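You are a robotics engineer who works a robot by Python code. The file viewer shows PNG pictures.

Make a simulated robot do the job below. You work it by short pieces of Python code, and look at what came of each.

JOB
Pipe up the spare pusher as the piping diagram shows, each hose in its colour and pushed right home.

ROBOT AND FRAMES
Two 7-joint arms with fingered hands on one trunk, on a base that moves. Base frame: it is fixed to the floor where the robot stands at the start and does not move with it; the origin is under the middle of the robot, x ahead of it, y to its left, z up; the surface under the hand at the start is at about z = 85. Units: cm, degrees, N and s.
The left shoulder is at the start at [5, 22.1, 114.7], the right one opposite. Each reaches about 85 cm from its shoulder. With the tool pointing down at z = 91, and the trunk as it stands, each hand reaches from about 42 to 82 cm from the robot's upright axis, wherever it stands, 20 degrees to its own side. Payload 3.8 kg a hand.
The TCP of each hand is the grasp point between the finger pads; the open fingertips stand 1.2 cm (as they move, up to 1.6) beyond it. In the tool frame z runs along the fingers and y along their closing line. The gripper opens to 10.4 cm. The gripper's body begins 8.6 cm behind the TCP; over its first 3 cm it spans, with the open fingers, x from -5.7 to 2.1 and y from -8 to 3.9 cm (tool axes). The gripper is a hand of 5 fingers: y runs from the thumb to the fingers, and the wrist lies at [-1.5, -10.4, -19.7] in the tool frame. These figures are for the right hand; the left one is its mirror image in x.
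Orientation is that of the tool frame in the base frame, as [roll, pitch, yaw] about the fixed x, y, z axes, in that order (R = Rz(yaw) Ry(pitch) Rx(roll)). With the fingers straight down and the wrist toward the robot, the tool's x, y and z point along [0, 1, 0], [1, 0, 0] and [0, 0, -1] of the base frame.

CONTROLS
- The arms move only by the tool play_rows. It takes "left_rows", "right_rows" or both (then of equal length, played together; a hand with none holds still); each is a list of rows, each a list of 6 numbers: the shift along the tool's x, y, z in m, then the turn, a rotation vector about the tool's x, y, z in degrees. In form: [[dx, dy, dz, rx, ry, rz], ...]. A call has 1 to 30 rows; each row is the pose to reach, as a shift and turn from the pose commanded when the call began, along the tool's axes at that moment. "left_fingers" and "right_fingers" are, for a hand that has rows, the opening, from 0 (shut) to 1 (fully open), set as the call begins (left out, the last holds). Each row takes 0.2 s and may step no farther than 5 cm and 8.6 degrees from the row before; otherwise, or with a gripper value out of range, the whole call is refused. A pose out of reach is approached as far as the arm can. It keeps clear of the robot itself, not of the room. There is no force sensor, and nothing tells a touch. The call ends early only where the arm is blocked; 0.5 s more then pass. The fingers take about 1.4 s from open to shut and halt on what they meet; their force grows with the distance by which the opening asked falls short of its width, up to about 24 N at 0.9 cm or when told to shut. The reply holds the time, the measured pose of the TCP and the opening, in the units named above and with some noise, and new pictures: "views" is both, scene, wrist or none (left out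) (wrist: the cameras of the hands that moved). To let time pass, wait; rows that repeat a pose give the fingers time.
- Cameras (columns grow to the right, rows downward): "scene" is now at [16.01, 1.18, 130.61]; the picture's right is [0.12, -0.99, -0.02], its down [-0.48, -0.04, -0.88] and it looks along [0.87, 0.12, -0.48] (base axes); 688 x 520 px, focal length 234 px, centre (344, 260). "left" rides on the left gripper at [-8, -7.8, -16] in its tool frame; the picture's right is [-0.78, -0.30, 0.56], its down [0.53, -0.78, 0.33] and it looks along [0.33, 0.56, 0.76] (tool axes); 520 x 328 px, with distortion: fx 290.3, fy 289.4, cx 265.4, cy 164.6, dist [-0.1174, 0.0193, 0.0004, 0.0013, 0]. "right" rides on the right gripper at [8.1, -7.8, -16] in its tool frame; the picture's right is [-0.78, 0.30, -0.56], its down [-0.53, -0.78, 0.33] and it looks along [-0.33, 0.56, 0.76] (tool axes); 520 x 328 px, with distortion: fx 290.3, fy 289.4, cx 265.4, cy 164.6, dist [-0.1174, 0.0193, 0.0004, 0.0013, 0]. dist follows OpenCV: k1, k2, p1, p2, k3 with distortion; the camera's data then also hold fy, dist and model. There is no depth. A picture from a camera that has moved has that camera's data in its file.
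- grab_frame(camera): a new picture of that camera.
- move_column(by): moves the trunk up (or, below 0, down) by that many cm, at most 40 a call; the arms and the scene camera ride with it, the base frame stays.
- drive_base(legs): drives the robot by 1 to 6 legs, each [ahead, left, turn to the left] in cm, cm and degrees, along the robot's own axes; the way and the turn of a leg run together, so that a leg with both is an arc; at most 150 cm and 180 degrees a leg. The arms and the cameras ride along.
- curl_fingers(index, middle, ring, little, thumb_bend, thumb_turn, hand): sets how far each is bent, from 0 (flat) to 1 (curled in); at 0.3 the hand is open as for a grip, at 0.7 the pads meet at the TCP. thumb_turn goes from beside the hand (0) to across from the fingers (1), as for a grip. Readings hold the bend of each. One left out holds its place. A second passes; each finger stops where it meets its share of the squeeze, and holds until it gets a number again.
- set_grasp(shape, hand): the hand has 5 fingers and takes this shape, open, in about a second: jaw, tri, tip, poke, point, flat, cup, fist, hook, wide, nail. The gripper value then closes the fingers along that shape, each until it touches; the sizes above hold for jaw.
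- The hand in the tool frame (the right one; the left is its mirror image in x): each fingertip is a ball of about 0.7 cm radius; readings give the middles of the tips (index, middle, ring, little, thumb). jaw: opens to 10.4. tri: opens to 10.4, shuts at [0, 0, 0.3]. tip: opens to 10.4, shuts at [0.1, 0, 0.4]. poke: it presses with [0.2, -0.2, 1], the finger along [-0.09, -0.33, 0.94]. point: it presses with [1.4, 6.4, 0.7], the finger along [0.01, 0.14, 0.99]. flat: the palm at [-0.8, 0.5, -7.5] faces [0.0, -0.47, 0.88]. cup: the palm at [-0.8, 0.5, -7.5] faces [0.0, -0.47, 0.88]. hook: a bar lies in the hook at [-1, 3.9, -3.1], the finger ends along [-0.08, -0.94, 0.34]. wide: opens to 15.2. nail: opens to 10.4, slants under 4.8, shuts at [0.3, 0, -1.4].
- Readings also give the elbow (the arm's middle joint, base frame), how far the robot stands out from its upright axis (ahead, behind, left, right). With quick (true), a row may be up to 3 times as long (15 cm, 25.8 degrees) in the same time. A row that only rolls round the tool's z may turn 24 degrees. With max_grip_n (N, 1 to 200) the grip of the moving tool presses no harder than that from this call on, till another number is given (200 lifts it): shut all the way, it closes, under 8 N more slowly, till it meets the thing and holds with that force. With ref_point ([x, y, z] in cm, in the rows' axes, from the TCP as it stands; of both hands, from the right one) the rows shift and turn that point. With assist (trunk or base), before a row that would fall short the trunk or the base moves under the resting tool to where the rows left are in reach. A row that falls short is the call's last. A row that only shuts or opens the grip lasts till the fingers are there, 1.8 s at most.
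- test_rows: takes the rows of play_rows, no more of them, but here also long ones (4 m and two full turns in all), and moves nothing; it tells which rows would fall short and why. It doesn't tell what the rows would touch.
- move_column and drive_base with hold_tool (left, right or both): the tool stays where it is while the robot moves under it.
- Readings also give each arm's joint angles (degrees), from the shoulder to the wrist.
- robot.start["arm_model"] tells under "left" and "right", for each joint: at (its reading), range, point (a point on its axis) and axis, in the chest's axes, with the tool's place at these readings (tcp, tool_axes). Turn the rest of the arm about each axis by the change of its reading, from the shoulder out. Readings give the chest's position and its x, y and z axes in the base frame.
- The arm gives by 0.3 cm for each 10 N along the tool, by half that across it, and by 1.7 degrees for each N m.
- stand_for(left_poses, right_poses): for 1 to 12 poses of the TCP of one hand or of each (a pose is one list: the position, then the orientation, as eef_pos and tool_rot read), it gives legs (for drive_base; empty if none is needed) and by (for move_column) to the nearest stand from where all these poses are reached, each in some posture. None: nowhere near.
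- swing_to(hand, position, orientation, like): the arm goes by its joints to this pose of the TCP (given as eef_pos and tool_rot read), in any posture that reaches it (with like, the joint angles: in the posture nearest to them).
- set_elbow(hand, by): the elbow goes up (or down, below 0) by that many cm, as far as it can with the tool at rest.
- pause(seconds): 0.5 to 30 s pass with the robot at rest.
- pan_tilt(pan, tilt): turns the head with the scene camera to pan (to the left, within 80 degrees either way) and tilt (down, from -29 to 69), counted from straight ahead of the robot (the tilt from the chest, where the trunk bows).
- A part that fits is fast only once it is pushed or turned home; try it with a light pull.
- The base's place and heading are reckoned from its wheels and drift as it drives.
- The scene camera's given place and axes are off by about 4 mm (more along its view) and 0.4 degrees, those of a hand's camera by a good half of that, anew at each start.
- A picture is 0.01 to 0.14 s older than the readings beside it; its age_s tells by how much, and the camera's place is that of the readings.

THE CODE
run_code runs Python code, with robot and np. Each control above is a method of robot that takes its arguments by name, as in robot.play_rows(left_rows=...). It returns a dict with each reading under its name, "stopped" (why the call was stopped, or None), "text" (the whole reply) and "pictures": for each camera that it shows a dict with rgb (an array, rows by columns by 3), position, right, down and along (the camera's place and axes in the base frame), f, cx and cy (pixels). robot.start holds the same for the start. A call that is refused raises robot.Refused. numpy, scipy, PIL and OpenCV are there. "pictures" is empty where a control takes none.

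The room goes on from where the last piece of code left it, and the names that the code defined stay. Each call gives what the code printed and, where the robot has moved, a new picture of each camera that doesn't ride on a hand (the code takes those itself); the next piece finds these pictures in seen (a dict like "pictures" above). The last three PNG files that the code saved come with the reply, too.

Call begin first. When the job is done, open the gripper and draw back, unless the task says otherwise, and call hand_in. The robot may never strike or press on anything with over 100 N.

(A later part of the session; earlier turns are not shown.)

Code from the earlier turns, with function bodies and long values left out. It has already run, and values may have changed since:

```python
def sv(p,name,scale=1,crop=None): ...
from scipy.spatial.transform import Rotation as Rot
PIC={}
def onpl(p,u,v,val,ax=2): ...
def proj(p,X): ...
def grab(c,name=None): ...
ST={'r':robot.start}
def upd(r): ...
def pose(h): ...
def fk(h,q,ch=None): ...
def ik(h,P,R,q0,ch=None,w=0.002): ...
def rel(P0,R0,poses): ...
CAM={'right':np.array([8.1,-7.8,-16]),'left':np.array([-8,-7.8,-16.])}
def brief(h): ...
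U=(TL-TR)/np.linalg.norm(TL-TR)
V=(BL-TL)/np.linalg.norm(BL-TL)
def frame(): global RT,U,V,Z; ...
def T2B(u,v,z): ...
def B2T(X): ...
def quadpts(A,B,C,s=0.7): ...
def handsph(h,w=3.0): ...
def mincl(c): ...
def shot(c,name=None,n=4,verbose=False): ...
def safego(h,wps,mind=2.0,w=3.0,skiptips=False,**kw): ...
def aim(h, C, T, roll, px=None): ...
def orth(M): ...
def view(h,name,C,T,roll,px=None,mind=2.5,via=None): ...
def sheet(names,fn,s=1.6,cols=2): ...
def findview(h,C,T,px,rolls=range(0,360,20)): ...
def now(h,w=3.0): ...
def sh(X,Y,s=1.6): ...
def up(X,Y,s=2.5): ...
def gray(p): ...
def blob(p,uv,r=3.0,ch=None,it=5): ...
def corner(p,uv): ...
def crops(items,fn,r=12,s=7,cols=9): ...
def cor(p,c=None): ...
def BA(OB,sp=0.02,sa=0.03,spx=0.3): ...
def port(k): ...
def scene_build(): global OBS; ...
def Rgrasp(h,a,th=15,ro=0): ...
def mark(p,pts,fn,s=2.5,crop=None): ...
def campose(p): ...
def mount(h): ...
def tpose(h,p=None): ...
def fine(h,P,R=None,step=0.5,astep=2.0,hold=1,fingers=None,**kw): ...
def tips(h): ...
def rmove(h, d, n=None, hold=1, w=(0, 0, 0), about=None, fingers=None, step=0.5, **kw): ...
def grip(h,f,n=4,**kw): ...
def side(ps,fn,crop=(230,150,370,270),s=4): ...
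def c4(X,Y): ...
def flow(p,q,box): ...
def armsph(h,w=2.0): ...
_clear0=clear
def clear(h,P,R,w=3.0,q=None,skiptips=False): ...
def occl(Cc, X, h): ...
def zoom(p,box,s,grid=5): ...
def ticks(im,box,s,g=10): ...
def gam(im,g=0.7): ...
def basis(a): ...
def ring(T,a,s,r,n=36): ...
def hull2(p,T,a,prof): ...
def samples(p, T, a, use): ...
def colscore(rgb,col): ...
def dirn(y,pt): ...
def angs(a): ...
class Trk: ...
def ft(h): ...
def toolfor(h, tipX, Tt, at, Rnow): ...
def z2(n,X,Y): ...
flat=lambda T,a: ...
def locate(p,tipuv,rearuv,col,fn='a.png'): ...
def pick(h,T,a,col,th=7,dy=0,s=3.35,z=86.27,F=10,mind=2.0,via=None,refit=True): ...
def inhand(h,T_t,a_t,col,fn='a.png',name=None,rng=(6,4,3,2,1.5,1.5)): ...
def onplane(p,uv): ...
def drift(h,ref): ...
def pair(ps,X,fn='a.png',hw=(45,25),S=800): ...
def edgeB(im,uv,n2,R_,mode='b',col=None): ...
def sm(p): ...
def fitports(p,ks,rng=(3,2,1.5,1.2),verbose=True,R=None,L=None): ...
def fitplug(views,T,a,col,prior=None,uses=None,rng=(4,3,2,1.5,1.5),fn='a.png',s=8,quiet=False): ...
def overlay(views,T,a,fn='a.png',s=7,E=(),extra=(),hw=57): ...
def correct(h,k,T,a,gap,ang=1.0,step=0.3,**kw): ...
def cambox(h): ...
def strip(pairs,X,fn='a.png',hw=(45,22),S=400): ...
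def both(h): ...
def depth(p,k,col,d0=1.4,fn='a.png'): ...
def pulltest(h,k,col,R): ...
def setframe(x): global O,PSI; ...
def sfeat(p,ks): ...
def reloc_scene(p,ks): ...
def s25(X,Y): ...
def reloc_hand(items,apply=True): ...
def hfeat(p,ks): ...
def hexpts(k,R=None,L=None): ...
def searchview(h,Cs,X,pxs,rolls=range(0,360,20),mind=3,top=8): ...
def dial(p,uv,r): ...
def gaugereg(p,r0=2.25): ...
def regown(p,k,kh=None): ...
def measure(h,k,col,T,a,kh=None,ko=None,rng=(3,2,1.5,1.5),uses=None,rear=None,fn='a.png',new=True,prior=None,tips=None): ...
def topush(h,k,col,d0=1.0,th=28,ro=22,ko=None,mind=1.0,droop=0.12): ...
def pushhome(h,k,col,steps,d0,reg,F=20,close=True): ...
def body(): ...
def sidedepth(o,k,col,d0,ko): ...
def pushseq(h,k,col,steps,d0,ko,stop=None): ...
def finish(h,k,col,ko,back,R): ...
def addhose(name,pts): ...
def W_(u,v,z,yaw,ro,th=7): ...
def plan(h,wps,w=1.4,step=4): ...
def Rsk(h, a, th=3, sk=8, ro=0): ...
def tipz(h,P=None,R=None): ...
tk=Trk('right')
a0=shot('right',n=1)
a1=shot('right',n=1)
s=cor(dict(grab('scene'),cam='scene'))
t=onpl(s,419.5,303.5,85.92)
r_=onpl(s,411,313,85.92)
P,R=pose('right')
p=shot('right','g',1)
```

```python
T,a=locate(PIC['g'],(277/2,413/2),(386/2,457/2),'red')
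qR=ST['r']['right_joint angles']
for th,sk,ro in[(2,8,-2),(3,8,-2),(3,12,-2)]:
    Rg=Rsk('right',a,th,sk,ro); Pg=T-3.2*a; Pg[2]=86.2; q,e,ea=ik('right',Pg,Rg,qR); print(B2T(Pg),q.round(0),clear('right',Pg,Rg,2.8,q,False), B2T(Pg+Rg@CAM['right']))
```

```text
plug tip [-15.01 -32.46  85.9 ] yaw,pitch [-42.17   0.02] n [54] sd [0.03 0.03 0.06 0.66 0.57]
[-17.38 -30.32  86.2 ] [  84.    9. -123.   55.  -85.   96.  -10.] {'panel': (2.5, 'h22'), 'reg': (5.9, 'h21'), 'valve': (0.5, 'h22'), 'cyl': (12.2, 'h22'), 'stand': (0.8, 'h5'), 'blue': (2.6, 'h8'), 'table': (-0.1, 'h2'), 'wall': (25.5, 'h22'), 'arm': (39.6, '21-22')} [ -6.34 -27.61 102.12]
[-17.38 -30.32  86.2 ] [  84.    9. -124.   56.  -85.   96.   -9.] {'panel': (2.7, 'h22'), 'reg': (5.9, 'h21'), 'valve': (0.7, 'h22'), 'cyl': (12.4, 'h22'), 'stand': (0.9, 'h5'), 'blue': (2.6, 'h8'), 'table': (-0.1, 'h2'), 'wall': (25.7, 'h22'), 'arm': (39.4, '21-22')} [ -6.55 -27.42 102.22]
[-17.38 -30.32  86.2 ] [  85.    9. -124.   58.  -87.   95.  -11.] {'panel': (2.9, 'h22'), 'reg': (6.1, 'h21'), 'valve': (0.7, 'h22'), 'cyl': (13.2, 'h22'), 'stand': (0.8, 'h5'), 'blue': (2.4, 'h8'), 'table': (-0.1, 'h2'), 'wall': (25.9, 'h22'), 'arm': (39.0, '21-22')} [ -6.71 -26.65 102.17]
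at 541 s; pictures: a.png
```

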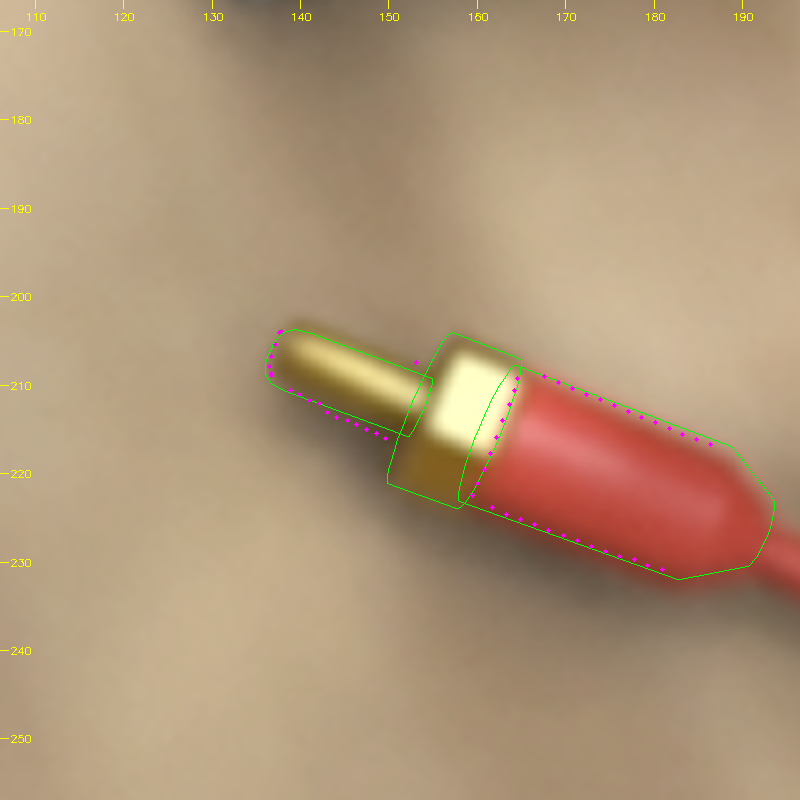

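```python
pc=cor(PIC['g']); X=onpl(pc,462/2,500/2,85.5); X2=onpl(pc,420/2,475/2,85.5); print(B2T(X),angs(X2-X))
Rg=Rgrasp('right',dirn(-45,0),2,-2); Pg=X.copy(); Pg[2]=86.25
r=safego('right',[(Pg+[0,0,2.0],Rg)],1.5,skiptips=True,step=2,fingers=0.15)
tk=Trk('right')
for dz in(0.6,0): tk.to(Pg+[0,0,dz],Rg)
grip('right',0.0,6,max_grip_n=3); a0=shot('right',n=1)
tk.by(RT@np.array([-2.1,2.0,0]),step=0.5); a1=shot('right',n=1)
grip('right',0.2,5); tk.by([0,0,3],step=1)
r=safego('right',[(T2B(-21,-27,93),Rg)],1.5,fingers=0.28); upd(robot.pause(seconds=0.5)); p=shot('right','g',1); sv(p,'b.png',2)
side([a0,a1],'c.png',(0,30,400,328),2)
```

```text
[-21.56 -25.52  85.5 ] (np.float64(-53.77059886001148), np.float64(0.0))
path: worst clearance ('blue', 0.2, 'h7', 2) ik err 0.0 q end [  85.6     9.25 -119.08   63.26  -78.51   99.41    7.23]
NOT MOVED
to [-21.56 -25.52  86.85] meas-target [-0.24  0.07  0.02] [-0.04  0.15  0.03] [-0.07 -0.19 -0.04] w 2.79
to [-21.56 -25.52  86.25] meas-target [-0.12 -0.01  0.18] [ 0.01 -0.11  0.16] [-0.04 -0.24  0.05] w 2.79
grip 0.0 [0.7, 0.7, 0.98, 0.99, 0.7, 1.0] [[0.83, 0.16, 0.4], [-0.83, 0.42, 0.47], [0.04, -0.98, 0.47]]
to [-23.67 -23.54  86.31] meas-target [-0.06 -0.14  0.13] [ 0.01 -0.24  0.04] [ 0.3   0.16 -0.02] w 0.0
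grip 2.07 [0.62, 0.62, 0.95, 0.96, 0.62, 1.0] [[0.9, 1.73, 0.42], [-0.83, 1.79, 0.24], [-0.01, -1.93, 0.28]]
to [-23.68 -23.58  89.33] meas-target [ 0.03 -0.03  0.08] [ 0.11 -0.07 -0.07] [0.29 0.25 0.04] w 2.03
path: worst clearance ('blue', 2.2, 'h2', 0) ik err 0.0 q end [  92.19   13.35 -118.77   69.27  -75.85  102.39    7.23]
right pos [65.82, -26.41, 92.9] rot [177.8, -1.8, -38.6] w 2.71 q [92.1, 13.2, -118.5, 69.3, -75.8, 102.7, 7.4] elb [53.08, -40.33, 126.27] t 553.3
at 554 s; pictures: scene, b.png, c.png
```

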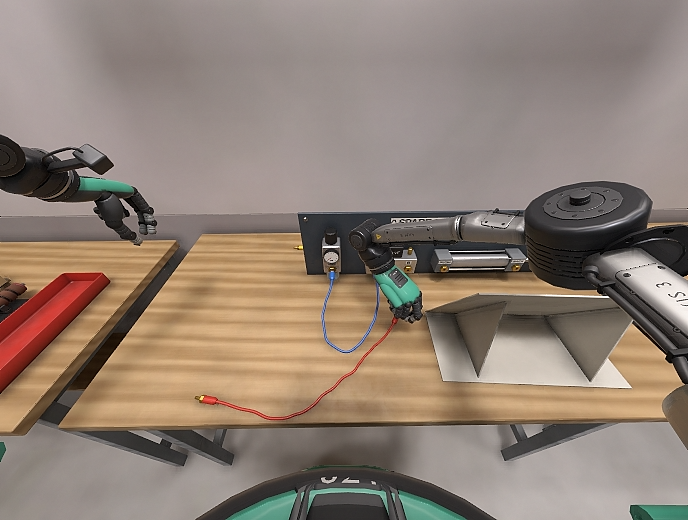

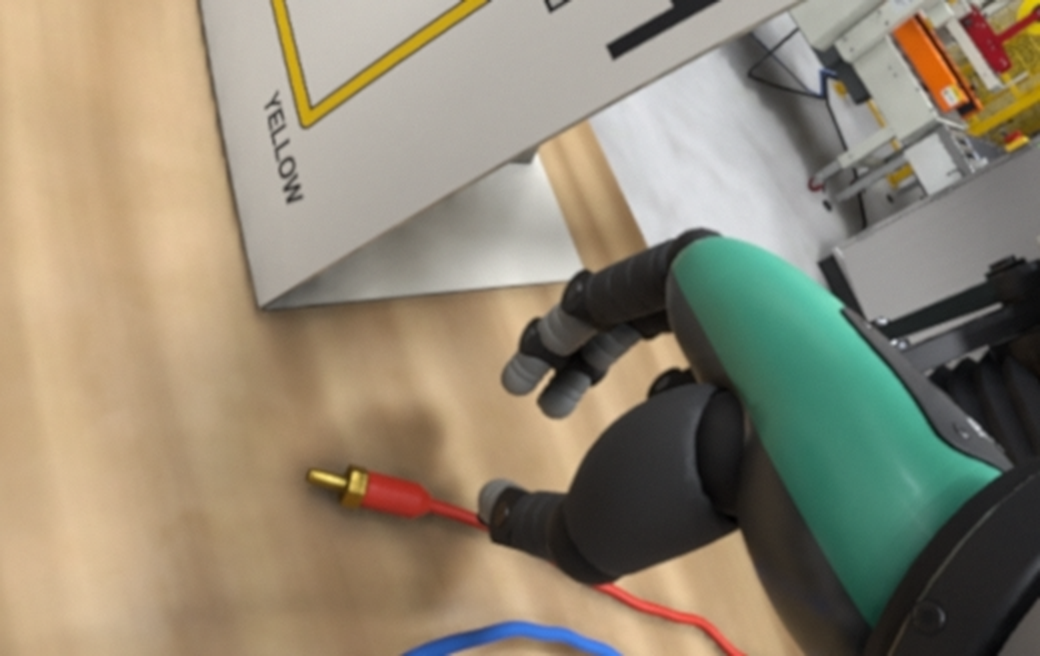

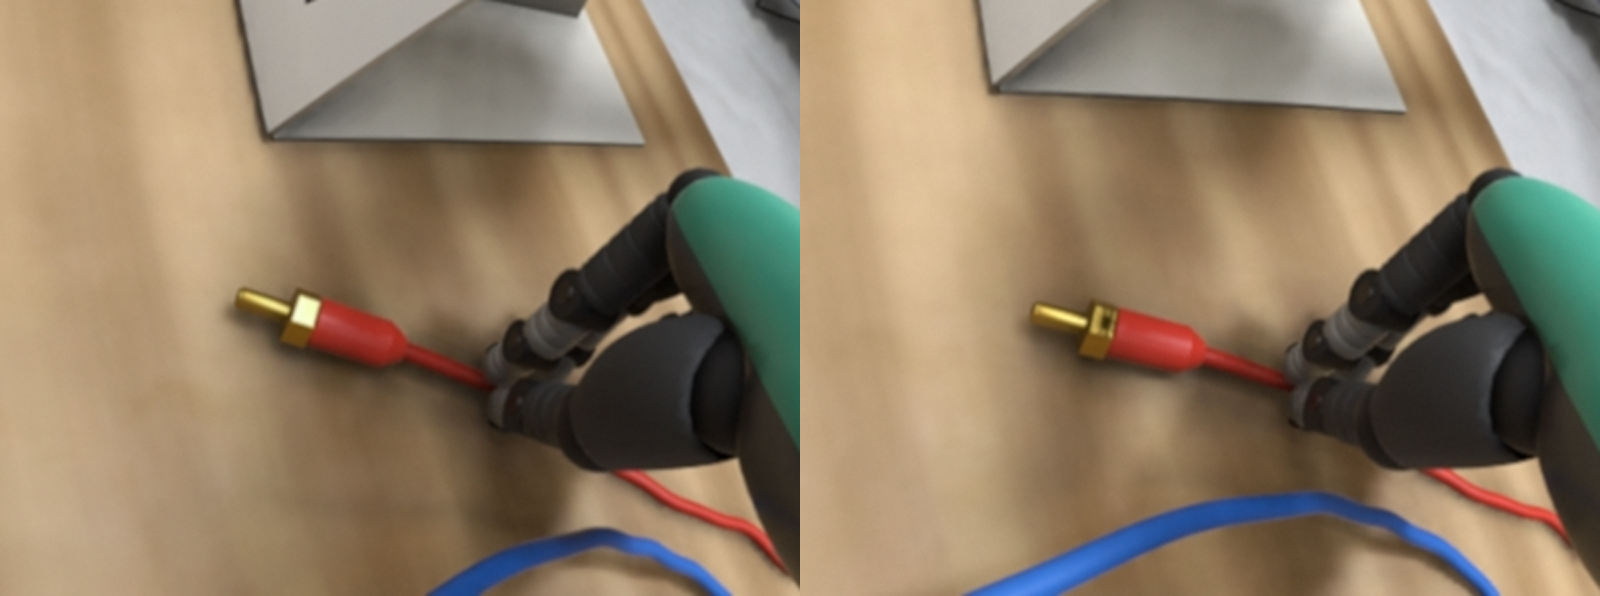

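```python
T,a=locate(PIC['g'],(308/2,474/2),(431/2,506/2),'red')
PV,RV=aim('left',T2B(-14,-10,106),port('PUSH')-1.5*U,260,(400,130))
r=safego('left',[(PV+[0,0,9]+V*26,RV)],3)
def pick2(h,T,a,col,th=2.5,sk=8,ro=-2,s=3.55,z=86.17,F=10,mind=1.5,via=None,op=0.26,rev=False):
    sg=-1 if rev else 1
    Rg=Rsk(h,sg*a,th,sk,ro); Pg=T-s*a; Pg[2]=z
    r=safego(h,(via or [])+[(Pg+[0,0,2.5],Rg)],mind=mind,skiptips=True,fingers=op)
    assert r is not None
    tk=Trk(h); now(h)
    tk.to(Pg+[0,0,1.6],Rg)
    p=shot(h,n=1); P1,R1=tpose(h,p); Pe,Re=tk.est()
    T2,a2=fitplug([cor(p)],T,a,col,flat,fn='b.png'); T2=T2+(Pe-P1)*[1,1,0]
    assert np.linalg.norm(T2-T)<0.6
    T,a=(T+2*T2)/3,a2; Rg=Rsk(h,sg*a,th,sk,ro); Pg=T-s*a; Pg[2]=z
    for dz in(0.8,0.3,0): tk.to(Pg+[0,0,dz],Rg)
    ps=[shot(h,n=1)]; print(tipz(h))
    grip(h,0,8,max_grip_n=F); ps.append(shot(h,n=1)); print(tipz(h))
    for dz in(0.5,0.7):
        tk.by([0,0,dz],step=0.25); ps.append(shot(h,n=1)); print(ft(h))
    side(ps,'c.png',(230,160,340,270) if h=='left' else (190,160,300,270),3.7)
    Tt=Rg.T@(T-Pg); print('expected',Tt,Rg.T@a)
    return Tt,Rg.T@a,tk
Rg=Rsk('right',a,2.5,8,-2); Pg=T-3.55*a; Pg[2]=86.2; q,e,ea=ik('right',Pg,Rg,qR); print(B2T(Pg),q.round(0),clear('right',Pg,Rg,2.6,q,False))
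```

```text
plug tip [-15.87 -28.94  85.92] yaw,pitch [-32.15   0.04] n [60] sd [0.03 0.02 0.06 0.47 0.57]
path: worst clearance ('arm', 9.6, '0-21', 16) ik err 0.01 q end [ 42.96  65.32 -47.27 107.55 123.08 -57.61 125.82]
left pos [64.03, -1.54, 110.37] rot [-83.5, -9.3, -164.4] w 2.02 q [43.0, 65.6, -47.9, 107.6, 123.6, -57.4, 125.2] elb [28.34, 31.97, 118.62] t 558.7
[-18.88 -27.05  86.2 ] [  86.    7. -124.   63.  -88.   94.   -9.] {'panel': (4.8, 'h22'), 'reg': (6.5, 'h21'), 'valve': (1.8, 'h22'), 'cyl': (16.8, 'h5'), 'stand': (4.0, 'h5'), 'blue': (-0.6, 'h8'), 'table': (-0.1, 'h2'), 'wall': (27.8, 'h22'), 'arm': (7.6, '21-0')}
at 559 s; pictures: scene, a.png
```

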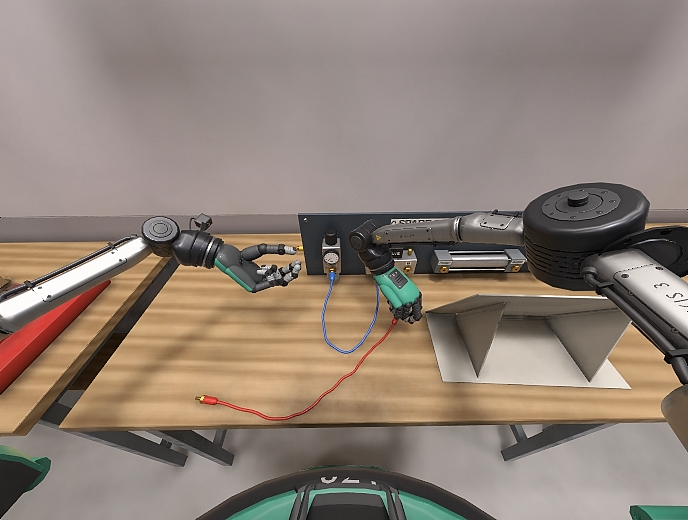

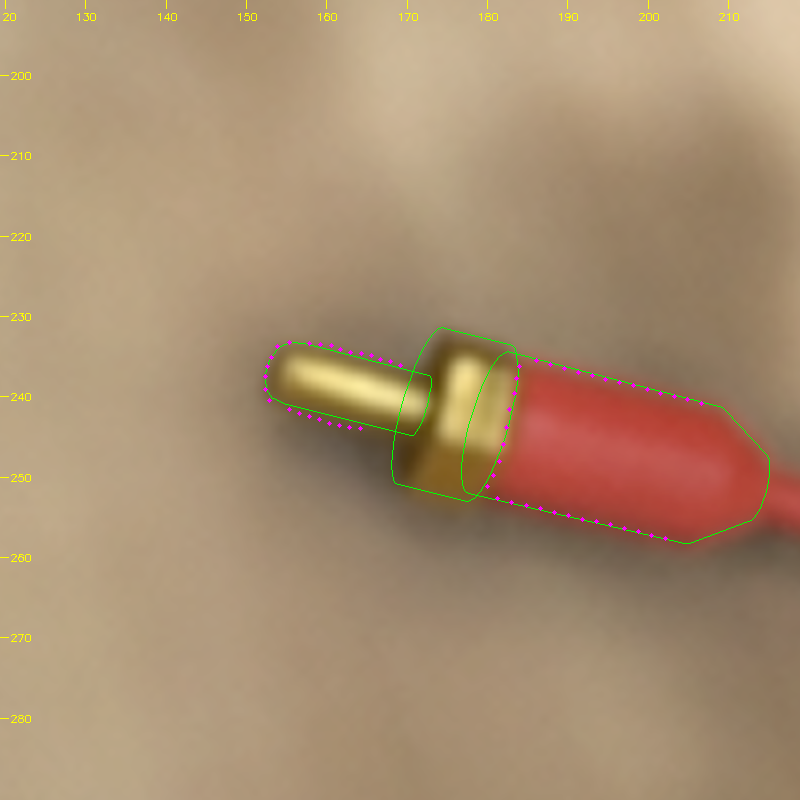

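```python
_b=OBS.pop('blue')
try:
    Tt,at,tk=pick2('right',T,a,'red')
finally: OBS['blue']=_b
Tt,at=inhand('right',Tt,at,'red')
```

```text
path: worst clearance ('valve', 3.8, 'h22', 2) ik err 0.0 q end [  89.25    8.77 -123.91   67.17  -86.86   96.04   -8.53]
right pos [67.87, -26.32, 88.77] rot [177.5, -2.4, -17.8] w 2.59 q [89.3, 9.2, -123.5, 67.7, -87.2, 96.6, -8.2] elb [52.96, -38.15, 125.03] t 560.0
  now [-18.96 -27.08  88.77] {'panel': (4.9, 'h22'), 'reg': (7.1, 'h21'), 'valve': (3.9, 'h22'), 'cyl': (16.8, 'h5'), 'stand': (3.8, 'h5'), 'table': (2.4, 'h2'), 'wall': (27.9, 'h22'), 'arm': (7.2, '21-0')}
to [-18.88 -27.05  87.77] meas-target [-0.02  0.11  0.12] [-0.03  0.2   0.12] [ 0.23 -0.13 -0.12] w 2.59
plug tip [-15.79 -28.89  85.94] yaw,pitch [-33.8    0.01] n [51] sd [0.03 0.03 0.06 0.57 0.57]
to [-18.76 -26.96  86.97] meas-target [-0.08  0.12  0.11] [-0.01  0.01  0.16] [ 0.26 -0.06 -0.05] w 2.59
to [-18.76 -26.96  86.47] meas-target [-0.05 -0.05  0.02] [ 0.14  0.   -0.08] [0.27 0.05 0.01] w 2.59
to [-18.76 -26.96  86.17] meas-target [-0.01  0.09  0.16] [-0.03 -0.04  0.24] [-0.02 -0.29  0.08] w 2.62
[86.05 86.03 85.99]
grip 0.85 [0.66, 0.67, 1.0, 1.0, 0.66, 1.0] [[0.76, 1.12, 0.38], [-0.91, 1.08, 0.3], [-0.01, -1.46, 0.26]]
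[86.02 86.03 86.  ]
to [-18.77 -26.95  86.71] meas-target [-0.04 -0.16 -0.04] [-0.08 -0.2  -0.16] [-0.26 -0.05 -0.01] w 0.85
[[0.76, 1.12, 0.38], [-0.01, -1.46, 0.26]]
to [-18.78 -26.97  87.42] meas-target [-0.16 -0.16  0.02] [-0.02  0.01  0.02] [-0.22 -0.03  0.08] w 0.85
[[0.76, 1.12, 0.38], [-0.01, -1.46, 0.26]]
expected [3.5  0.48 0.39] [0.99 0.14 0.04]
plug tip [-19.1  -28.91  83.93] yaw,pitch [-95.77 -58.09] n [27] sd [0.19 0.14 0.39 2.36 1.21]
in hand tip [0.49 1.52 3.6 ] axis [0.14 0.46 0.88] lean 80.6 skew 27.4 s 3.75 tips [[0.76, 1.12, 0.38], [-0.91, 1.08, 0.3], [-0.01, -1.46, 0.26]]
at 568 s; pictures: scene, b.png, c.png, a.png
```

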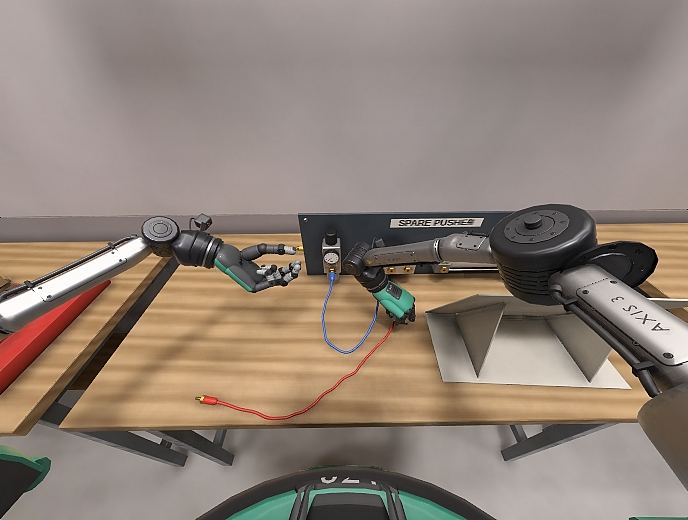

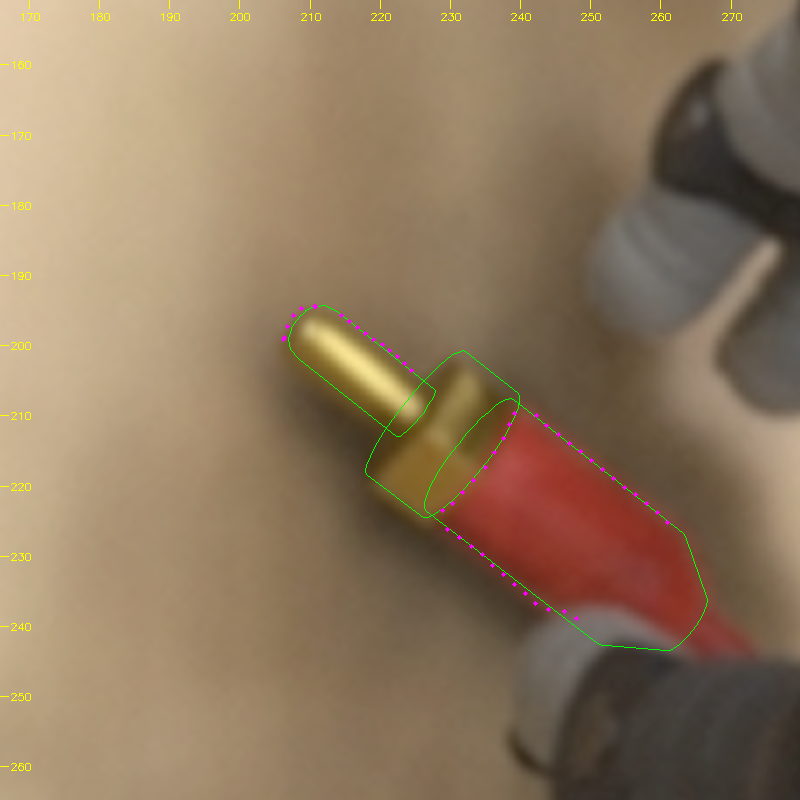

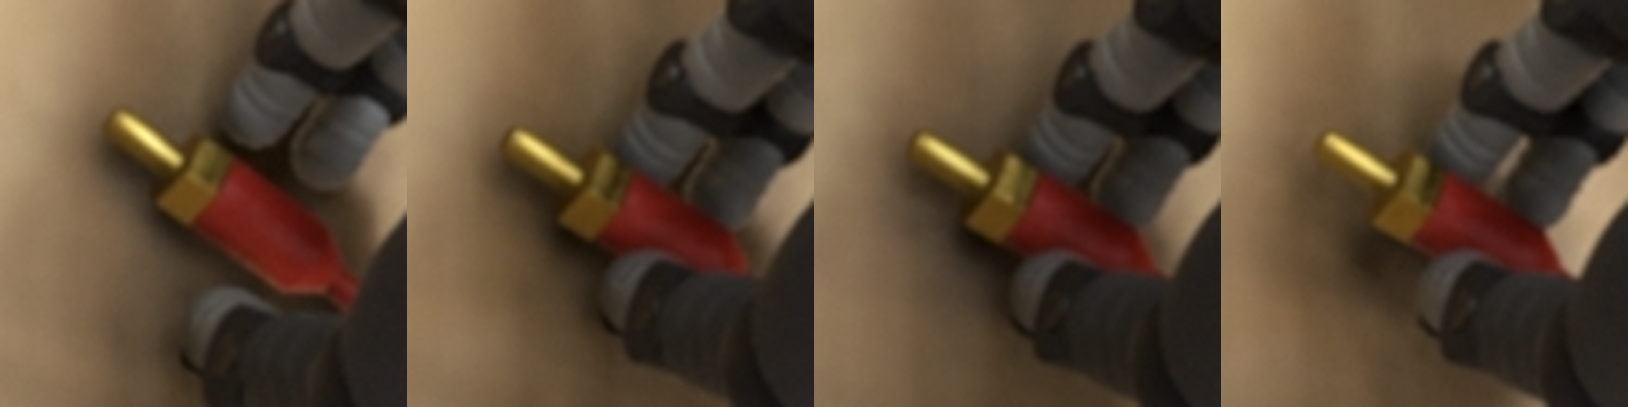

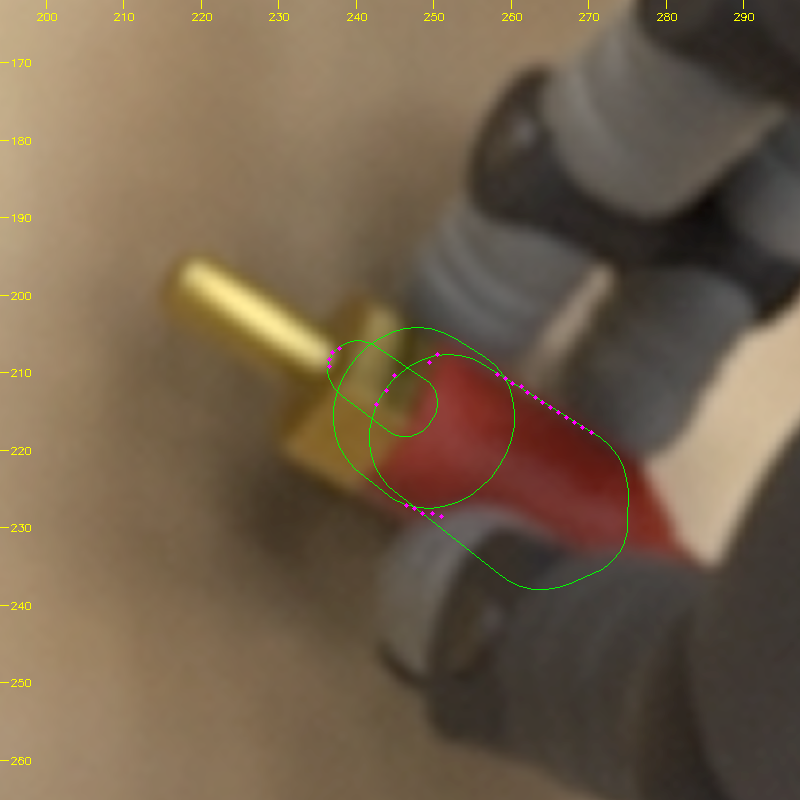

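```python
def inhand2(h,T_t,a_t,col,fn='a.png',name=None,rng=(4,3,2,1.5,1.5),p=None):
    p=p or shot(h,name,1); P,R=tpose(h,p); pc=cor(p); f=np.array(ST['r'][h+'_fingertips'])
    mid=P+R@(((f[0]+f[1])/2+f[4])/2); a0=R@a_t; T0=P+R@T_t
    def prior(T,a):
        d=mid-T; d=d-a*(d@a); return np.r_[d/0.2,(a-a0)/0.12,((T-T0)@a0)/0.3]
    T,a=fitplug([pc],T0,a0,col,prior,fn=fn,rng=rng)
    Tt,at=R.T@(T-P),R.T@a; c=Tt-at*Tt[0]/at[0]
    print('in hand tip',Tt,'axis',at,'lean %.1f skew %.1f'%(np.degrees(np.arctan2(at[2],abs(at[0]))),np.degrees(np.arcsin(at[1]))),'centre',c,'tips',f[[0,1,4]].tolist(),'w',ST['r'][h+'_gripper_width'])
    return Tt,at
Tt,at=inhand2('right',np.array([3.5,-0.15,0.4]),np.array([1,0.01,0.04]),'red',name='i0')
upd(robot.pause(seconds=5))
Tt,at=inhand2('right',Tt,at,'red',name='i1')
side([PIC['i0'],PIC['i1']],'c.png',(200,175,290,255),8)
```

```text
plug tip [-15.68 -28.58  87.26] yaw,pitch [-27.24   1.93] n [49] sd [0.09 0.08 0.19 2.83 5.01]
in hand tip [ 3.57 -0.11  0.32] axis [1.   0.03 0.01] lean 0.5 skew 1.6 centre [ 0.   -0.21  0.29] tips [[0.76, 1.12, 0.38], [-0.91, 1.08, 0.3], [-0.01, -1.46, 0.26]] w 0.85
plug tip [-15.65 -28.55  87.12] yaw,pitch [-26.07   2.15] n [45] sd [0.1  0.08 0.21 2.92 5.31]
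in hand tip [ 3.55 -0.17  0.44] axis [1.   0.01 0.  ] lean 0.3 skew 0.4 centre [ 0.   -0.19  0.42] tips [[0.95, 1.05, 0.4], [-0.91, 1.08, 0.3], [-0.06, -1.37, 0.33]] w 0.57
at 573 s; pictures: scene, a.png, c.png
```

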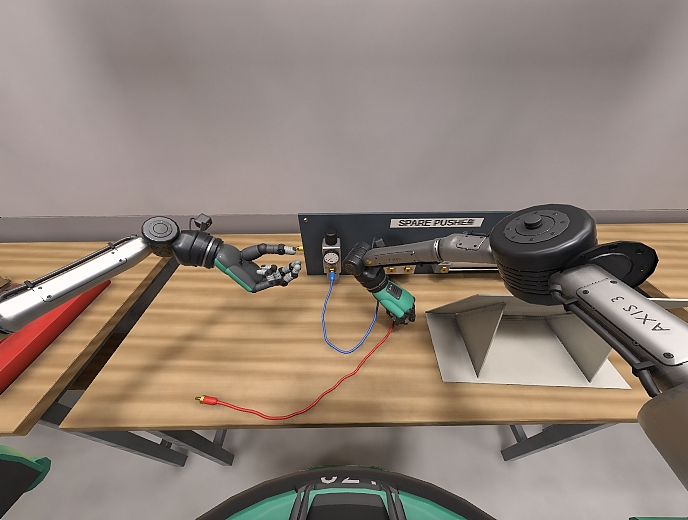

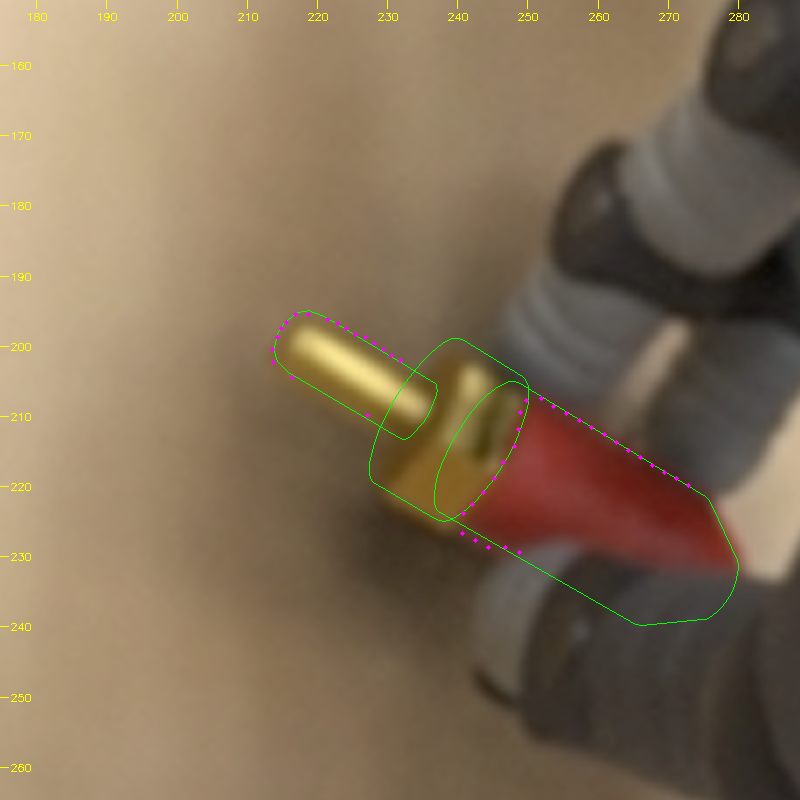

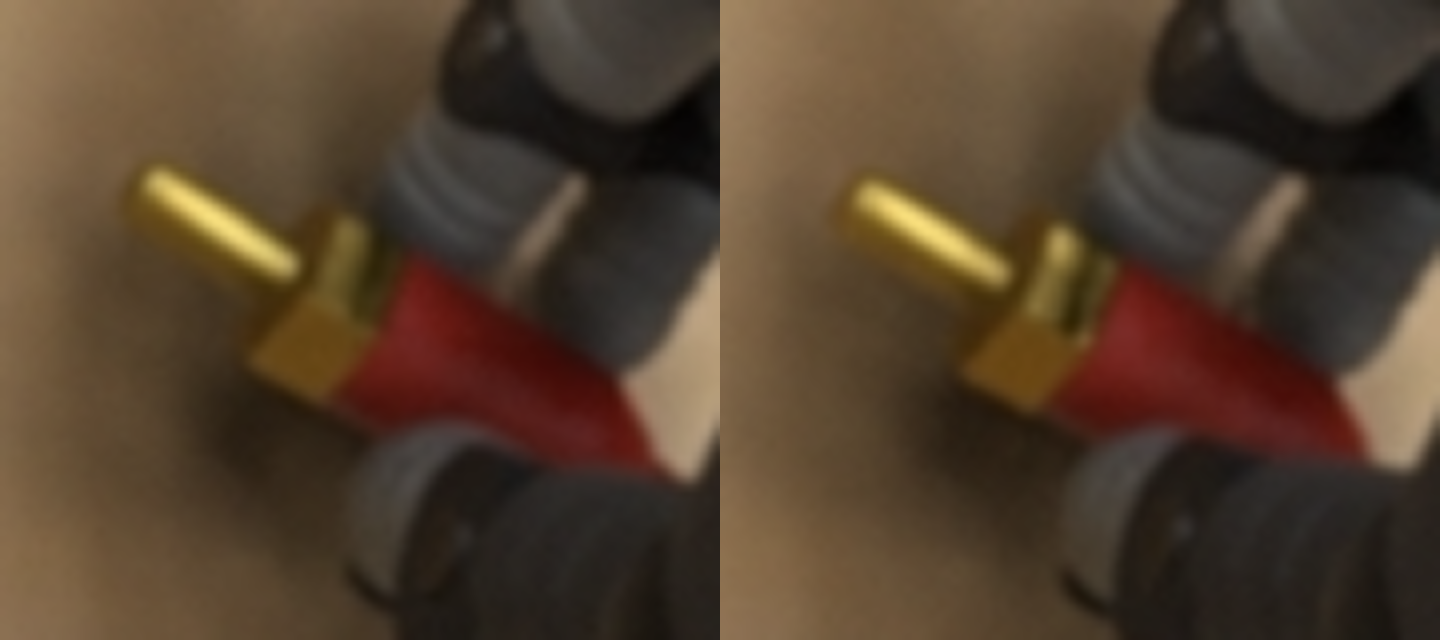

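```python
tk.by([0,0,-1.15],step=0.4); grip('right',0.26,5); tk.by([0,0,2.0],step=1)
def rows_n(P0,R0,wps,ns):
    rows=[];Pa,Ra=P0,R0
    for (P,R),n in zip(wps,ns):
        w=Rot.from_matrix(Ra.T@R).as_rotvec()
        for i in range(1,n+1): rows.append((Pa+(P-Pa)*i/n,Ra@Rot.from_rotvec(w*i/n).as_matrix()))
        Pa,Ra=P,R
    return rows
def check2(rows,w=1.4,skip=()):
    q={h:np.array(ST['r'][h+'_joint angles']) for h in rows}; n=len(list(rows.values())[0])
    for i in range(n):
        S={}; out=[]
        for h in rows:
            P,R=rows[h][i]; q[h],e,ea=ik(h,P,R,q[h],w=0.01); c=_clear0(h,P,R,w,q[h],False)
            s_=handsph(h,w); _,_,pts=fk(h,q[h]); t=np.linspace(0,1,9)[:-1,None]
            S[h]=(np.r_[P+s_[:,:3]@R.T,pts[3]+(pts[5]-pts[3])*t],np.r_[s_[:,3],7.5,5.5,[4.0]*6])
            out.append((h[0],B2T(P).round(1).tolist(),round(e+ea,1),{k:v for k,v in c.items() if v[0]<3 and k not in skip}))
        d=None
        if len(rows)==2:
            (A,ra),(B,rb)=S.values(); d=round(float((np.linalg.norm(A[:,None]-B[None],axis=2)-ra[:,None]-rb[None]).min()),1)
        print(i,*out,'arm',d)
    print(q)
def play2(rows,start,**kw):
    a={h+'_rows':rel(*start[h],rows[h]) for h in rows}
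    r=upd(robot.play_rows(**a,**kw))
    if r.get('stopped'): print('STOPPED',r['stopped'])
    return r
p=shot('right','g',1); T,a=fitplug([cor(p)],T2B(-15.7,-28.6,85.92),dirn(-28,0),'red',flat)
Rg=Rsk('right',a,2.5,4,-2); Pg=T-3.5*a; Pg[2]=86.2
Rf=Rsk('right',U,3,2,24); Tt0=np.array([3.55,-0.1,0.45]); Pf=port('PUSH')-1.4*U-Rf@Tt0
wR=[(Pg+[0,0,1.2],Rg),(T2B(-14.5,-32,91.5),Rsk('right',dirn(-14,0),3,3,11)),(Pf,Rf)]
rows={'right':rows_n(Pg,Rg,wR,[2,4,5]),'left':rows_n(*pose('left'),[pose('left'),(PV+[0,0,5]+V*12,RV),(PV,RV)],[2,5,4])}
check2(rows)
```

```text
to [-18.8  -27.    86.28] meas-target [-0.03 -0.01  0.16] [-0.05 -0.07  0.06] [-0.24 -0.13  0.01] w 0.58
grip 2.86 [0.59, 0.6, 0.95, 0.96, 0.59, 1.0] [[0.83, 2.09, 0.48], [-0.83, 1.98, 0.35], [-0.04, -2.43, 0.31]]
to [-18.81 -27.02  88.29] meas-target [-0.1  -0.05  0.13] [-0.01  0.06  0.03] [-0.03 -0.   -0.07] w 2.63
plug tip [-15.76 -28.43  85.92] yaw,pitch [-22.68  -0.02] n [46] sd [0.03 0.03 0.06 0.65 0.57]
0 ('r', [-19.0, -27.1, 86.8], np.float64(0.0), {'valve': (2.7, 'h22'), 'blue': (0.1, 'h8'), 'table': (0.5, 'h1')}) ('l', [-20.2, -2.0, 110.3], np.float64(0.0), {}) arm 7.3
1 ('r', [-19.0, -27.1, 87.4], np.float64(0.0), {'blue': (0.5, 'h8'), 'table': (1.1, 'h1')}) ('l', [-20.2, -2.0, 110.3], np.float64(0.0), {}) arm 7.2
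2 ('r', [-17.9, -28.3, 88.4], np.float64(0.0), {'blue': (2.1, 'h8'), 'table': (2.0, 'h1')}) ('l', [-20.1, -4.8, 109.5], np.float64(0.0), {}) arm 6.5
3 ('r', [-16.7, -29.5, 89.5], np.float64(0.0), {'stand': (2.0, 'h6')}) ('l', [-20.1, -7.6, 108.7], np.float64(0.0), {}) arm 6.3
4 ('r', [-15.6, -30.8, 90.5], np.float64(0.0), {'stand': (1.5, 'h13')}) ('l', [-20.0, -10.4, 108.0], np.float64(0.0), {}) arm 6.2
5 ('r', [-14.5, -32.0, 91.5], np.float64(0.0), {'stand': (1.2, 'h13')}) ('l', [-19.9, -13.2, 107.2], np.float64(0.0), {}) arm 6.4
6 ('r', [-13.8, -34.3, 91.7], np.float64(0.0), {'panel': (2.7, 'h22'), 'stand': (1.9, 'h13')}) ('l', [-19.9, -16.0, 106.4], np.float64(0.0), {}) arm 7.4
7 ('r', [-13.0, -36.5, 92.0], np.float64(0.0), {'panel': (2.3, 'h22'), 'stand': (2.8, 'h13')}) ('l', [-19.9, -19.0, 105.1], np.float64(0.0), {}) arm 8.5
8 ('r', [-12.3, -38.8, 92.2], np.float64(0.0), {'panel': (1.9, 'h22')}) ('l', [-19.9, -22.0, 103.9], np.float64(0.0), {}) arm 9.8
9 ('r', [-11.6, -41.0, 92.4], np.float64(0.0), {'panel': (1.6, 'h22')}) ('l', [-19.9, -25.0, 102.6], np.float64(0.0), {}) arm 11.1
10 ('r', [-10.8, -43.3, 92.7], np.float64(0.0), {'panel': (1.3, 'h22')}) ('l', [-19.9, -28.0, 101.4], np.float64(0.0), {}) arm 12.4
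{'right': array([  97.  ,   43.18, -121.21,   75.54,  -92.81,   67.91,  -56.91]), 'left': array([ 50.8 ,  26.3 , -69.42,  93.04,  88.96, -39.53, 149.23])}
at 577 s; pictures: scene, a.png
```

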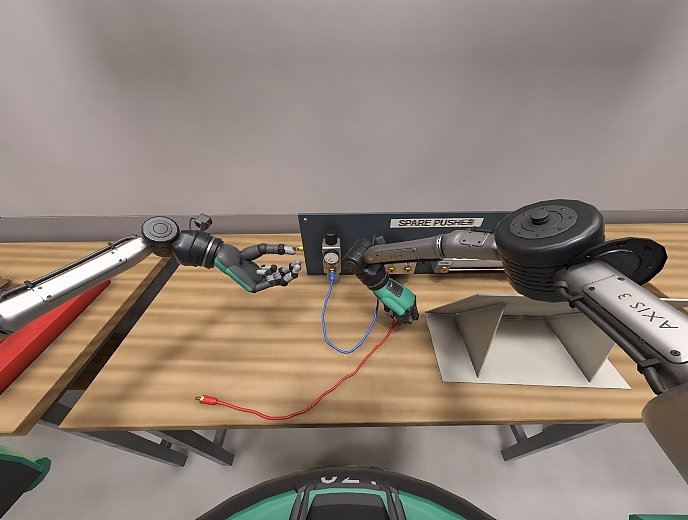

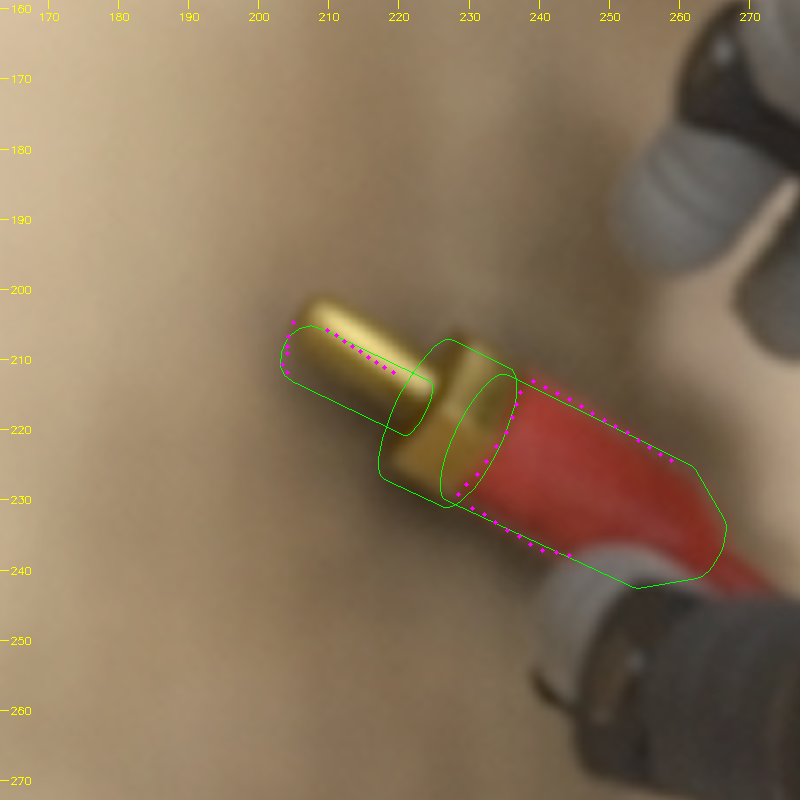

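```python
T,a=locate(PIC['g'],(206.3,203.5),(266.5,237.5),'red',fn='b.png')
assert abs(angs(a)[0]+28)<5
Rg=Rsk('right',a,2.5,3,-2); Pg=T-3.5*a; Pg[2]=86.17
wR=[(Pg+[0,0,1.2],Rg),(T2B(-13.6,-31.5,91.3),Rsk('right',dirn(-14,0),3,3,11)),(Pf,Rf)]
rows={'right':rows_n(Pg,Rg,wR,[2,4,5]),'left':rows_n(*pose('left'),[pose('left'),(PV+[0,0,5]+V*12,RV),(PV,RV)],[2,5,4])}
for h in rows: rows[h].append(rows[h][-1])
PL=tpose('left')
for dz in(0.9,0.3,0): tk.to(Pg+[0,0,dz],Rg)
a0=shot('right',n=1); print(tipz('right'))
t0=ST['r']['time'] if 'time' in ST['r'] else None
grip('right',0,6,max_grip_n=7); a1=shot('right',n=1)
r=play2(rows,{'right':tk.est(),'left':PL}); brief('right'); brief('left'); print(r['right_fingertips'])
shot('right','gh',1); shot('left','go',1)
side([a0,a1,PIC['gh']],'c.png',(190,160,300,270),4.5)
strip([(PIC['gh'],PIC['go'])],port('PUSH')-2*U,'a.png',hw=(50,30),S=700)
```

```text
plug tip [-15.99 -28.86  85.94] yaw,pitch [-30.81  -0.03] n [48] sd [0.04 0.03 0.06 0.6  0.57]
to [-19.   -27.07  87.07] meas-target [-0.13 -0.04 -0.1 ] [ 0.08 -0.11  0.05] [0.16 0.18 0.24] w 2.66
to [-19.   -27.07  86.47] meas-target [ 0.02  0.09 -0.2 ] [ 0.16  0.05 -0.14] [0.18 0.17 0.21] w 2.66
to [-19.   -27.07  86.17] meas-target [0.09 0.11 0.07] [0.19 0.08 0.11] [ 0.2  -0.04  0.16] w 2.67
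[85.86 85.92 85.9 ]
grip 1.03 [0.67, 0.67, 1.0, 1.0, 0.65, 1.0] [[0.8, 1.17, 0.39], [-0.81, 1.15, 0.34], [0.03, -1.55, 0.33]]
right pos [77.75, -41.33, 92.6] rot [-156.2, -3.8, 6.6] w 1.0 q [96.3, 43.9, -119.9, 76.2, -94.0, 68.4, -56.3] elb [48.12, -54.84, 128.14] t 583.8
left pos [67.18, -27.33, 101.31] rot [-83.5, -9.1, -164.1] w 2.02 q [51.4, 26.5, -70.4, 92.8, 89.6, -38.7, 148.9] elb [40.45, 17.79, 110.77] t 583.8
[[0.8, 1.17, 0.39], [-0.83, 0.95, 0.44], [-2.47, -0.59, -6.53], [-3.74, -0.51, -7.11], [0.03, -1.55, 0.33]]
at 584 s; pictures: scene, b.png, c.png, a.png
```

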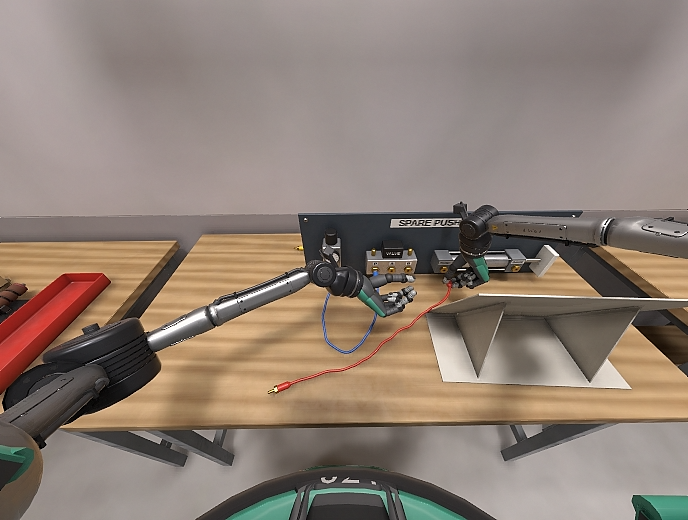

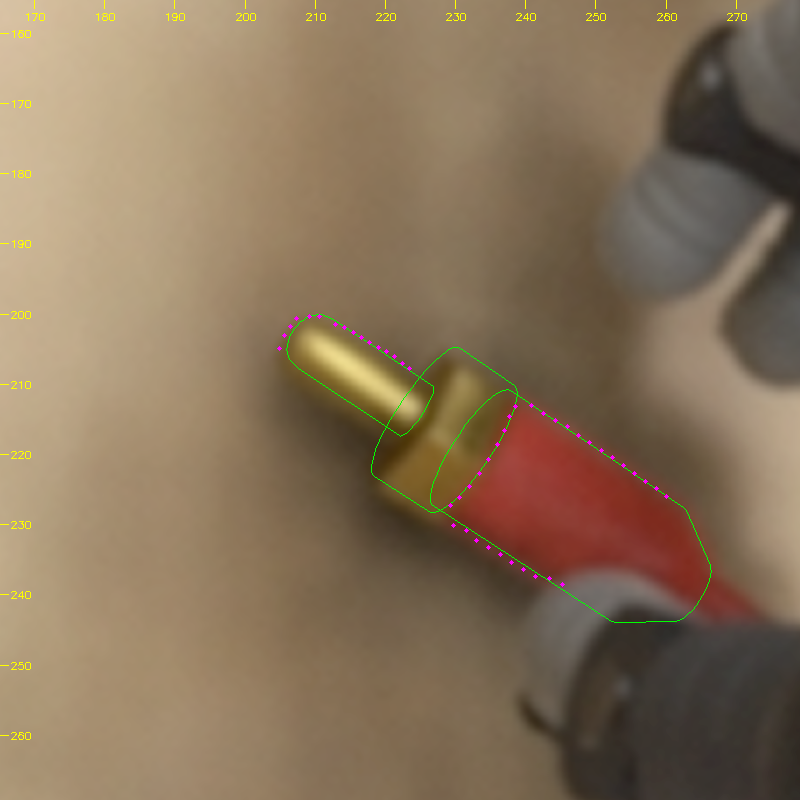

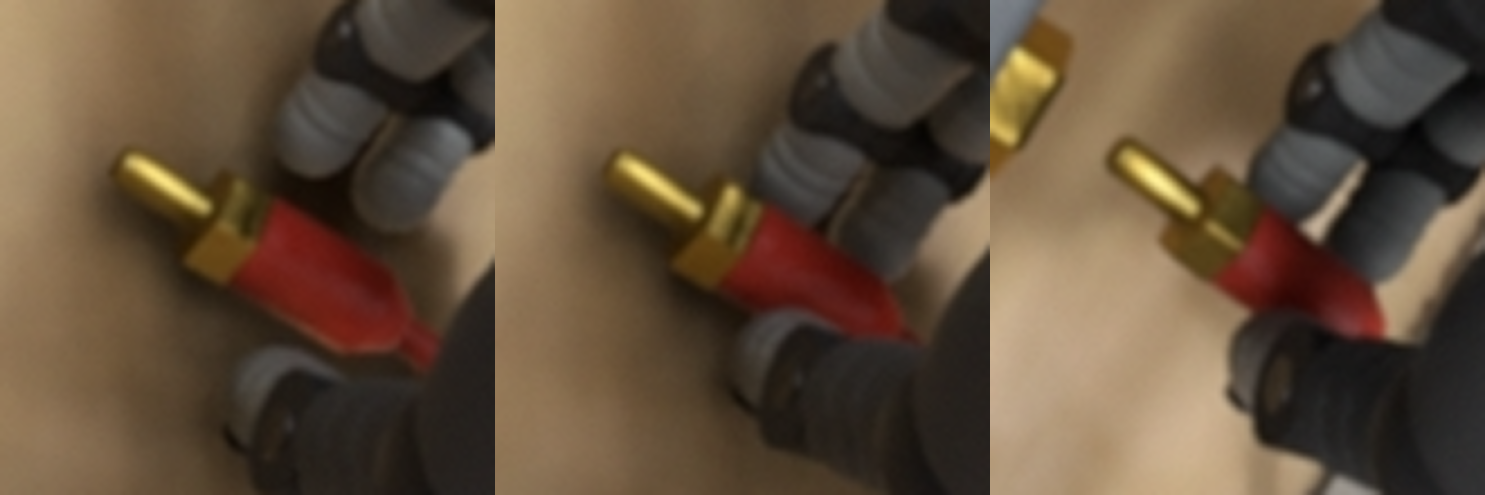

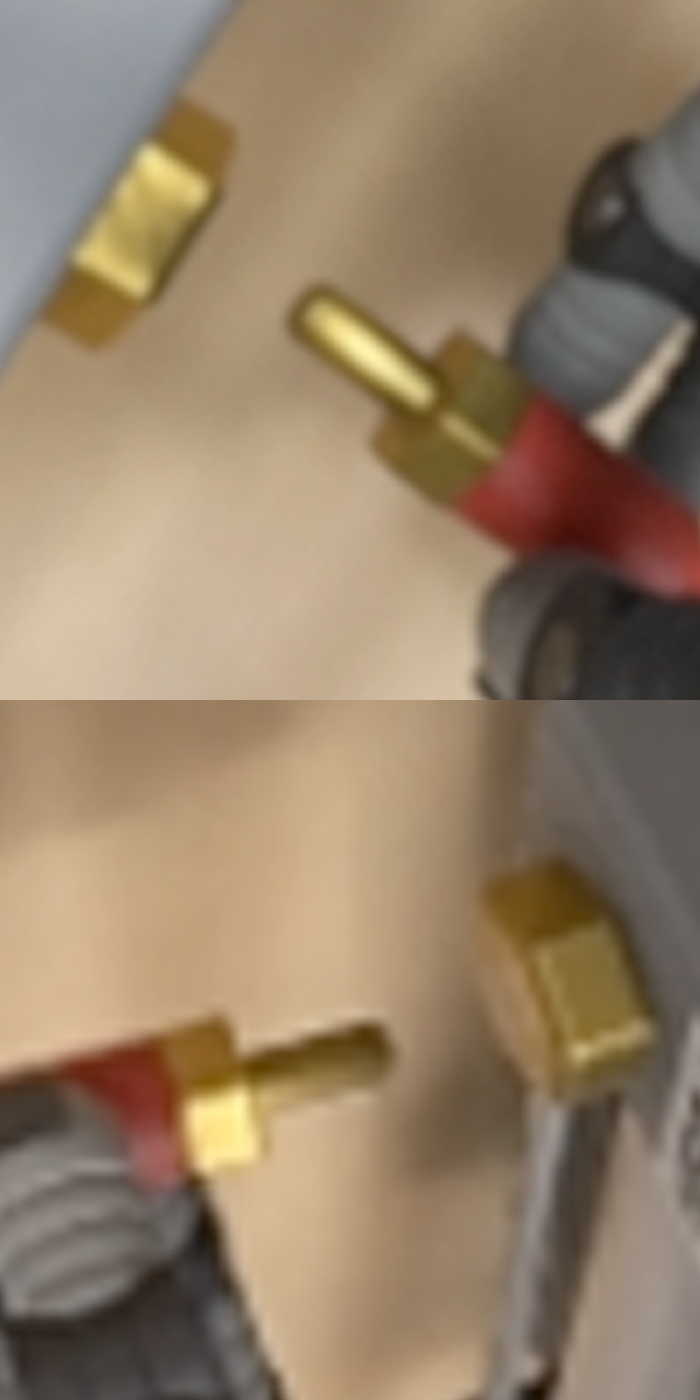

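```python
def seeds(X,hw,S,pts):
    out=[]
    for p,h_,pt in zip((PIC['gh'],PIC['go']),hw,pts):
        c=proj(cor(p),X); out.append(tuple(c+(np.array(pt,float)-S/2)*2*h_/S))
    return out
tips=seeds(port('PUSH')-2*U,(50,30),700,[(303,305),(390,348)])
T,a,qh,qo=measure('right','PUSH','red',None,dirn(-5,0),new=False,tips=tips)
```

```text
port offset px [2.52 1.81] grow 0.13 n 52 mad 0.14
port offset px [-0.43  0.83] grow -0.15 n 22 mad 0.15
tri res [0.16 0.16]
plug tip [ -7.43 -43.08  92.5 ] yaw,pitch [-5.65  4.72] n [42, 49] sd [0.02 0.02 0.03 0.42 0.73]
==> tip rel port (u,v,z) [-1.55 -0.12  0.  ] yaw,pitch [-5.6  4.7]
at 584 s; pictures: a.png
```

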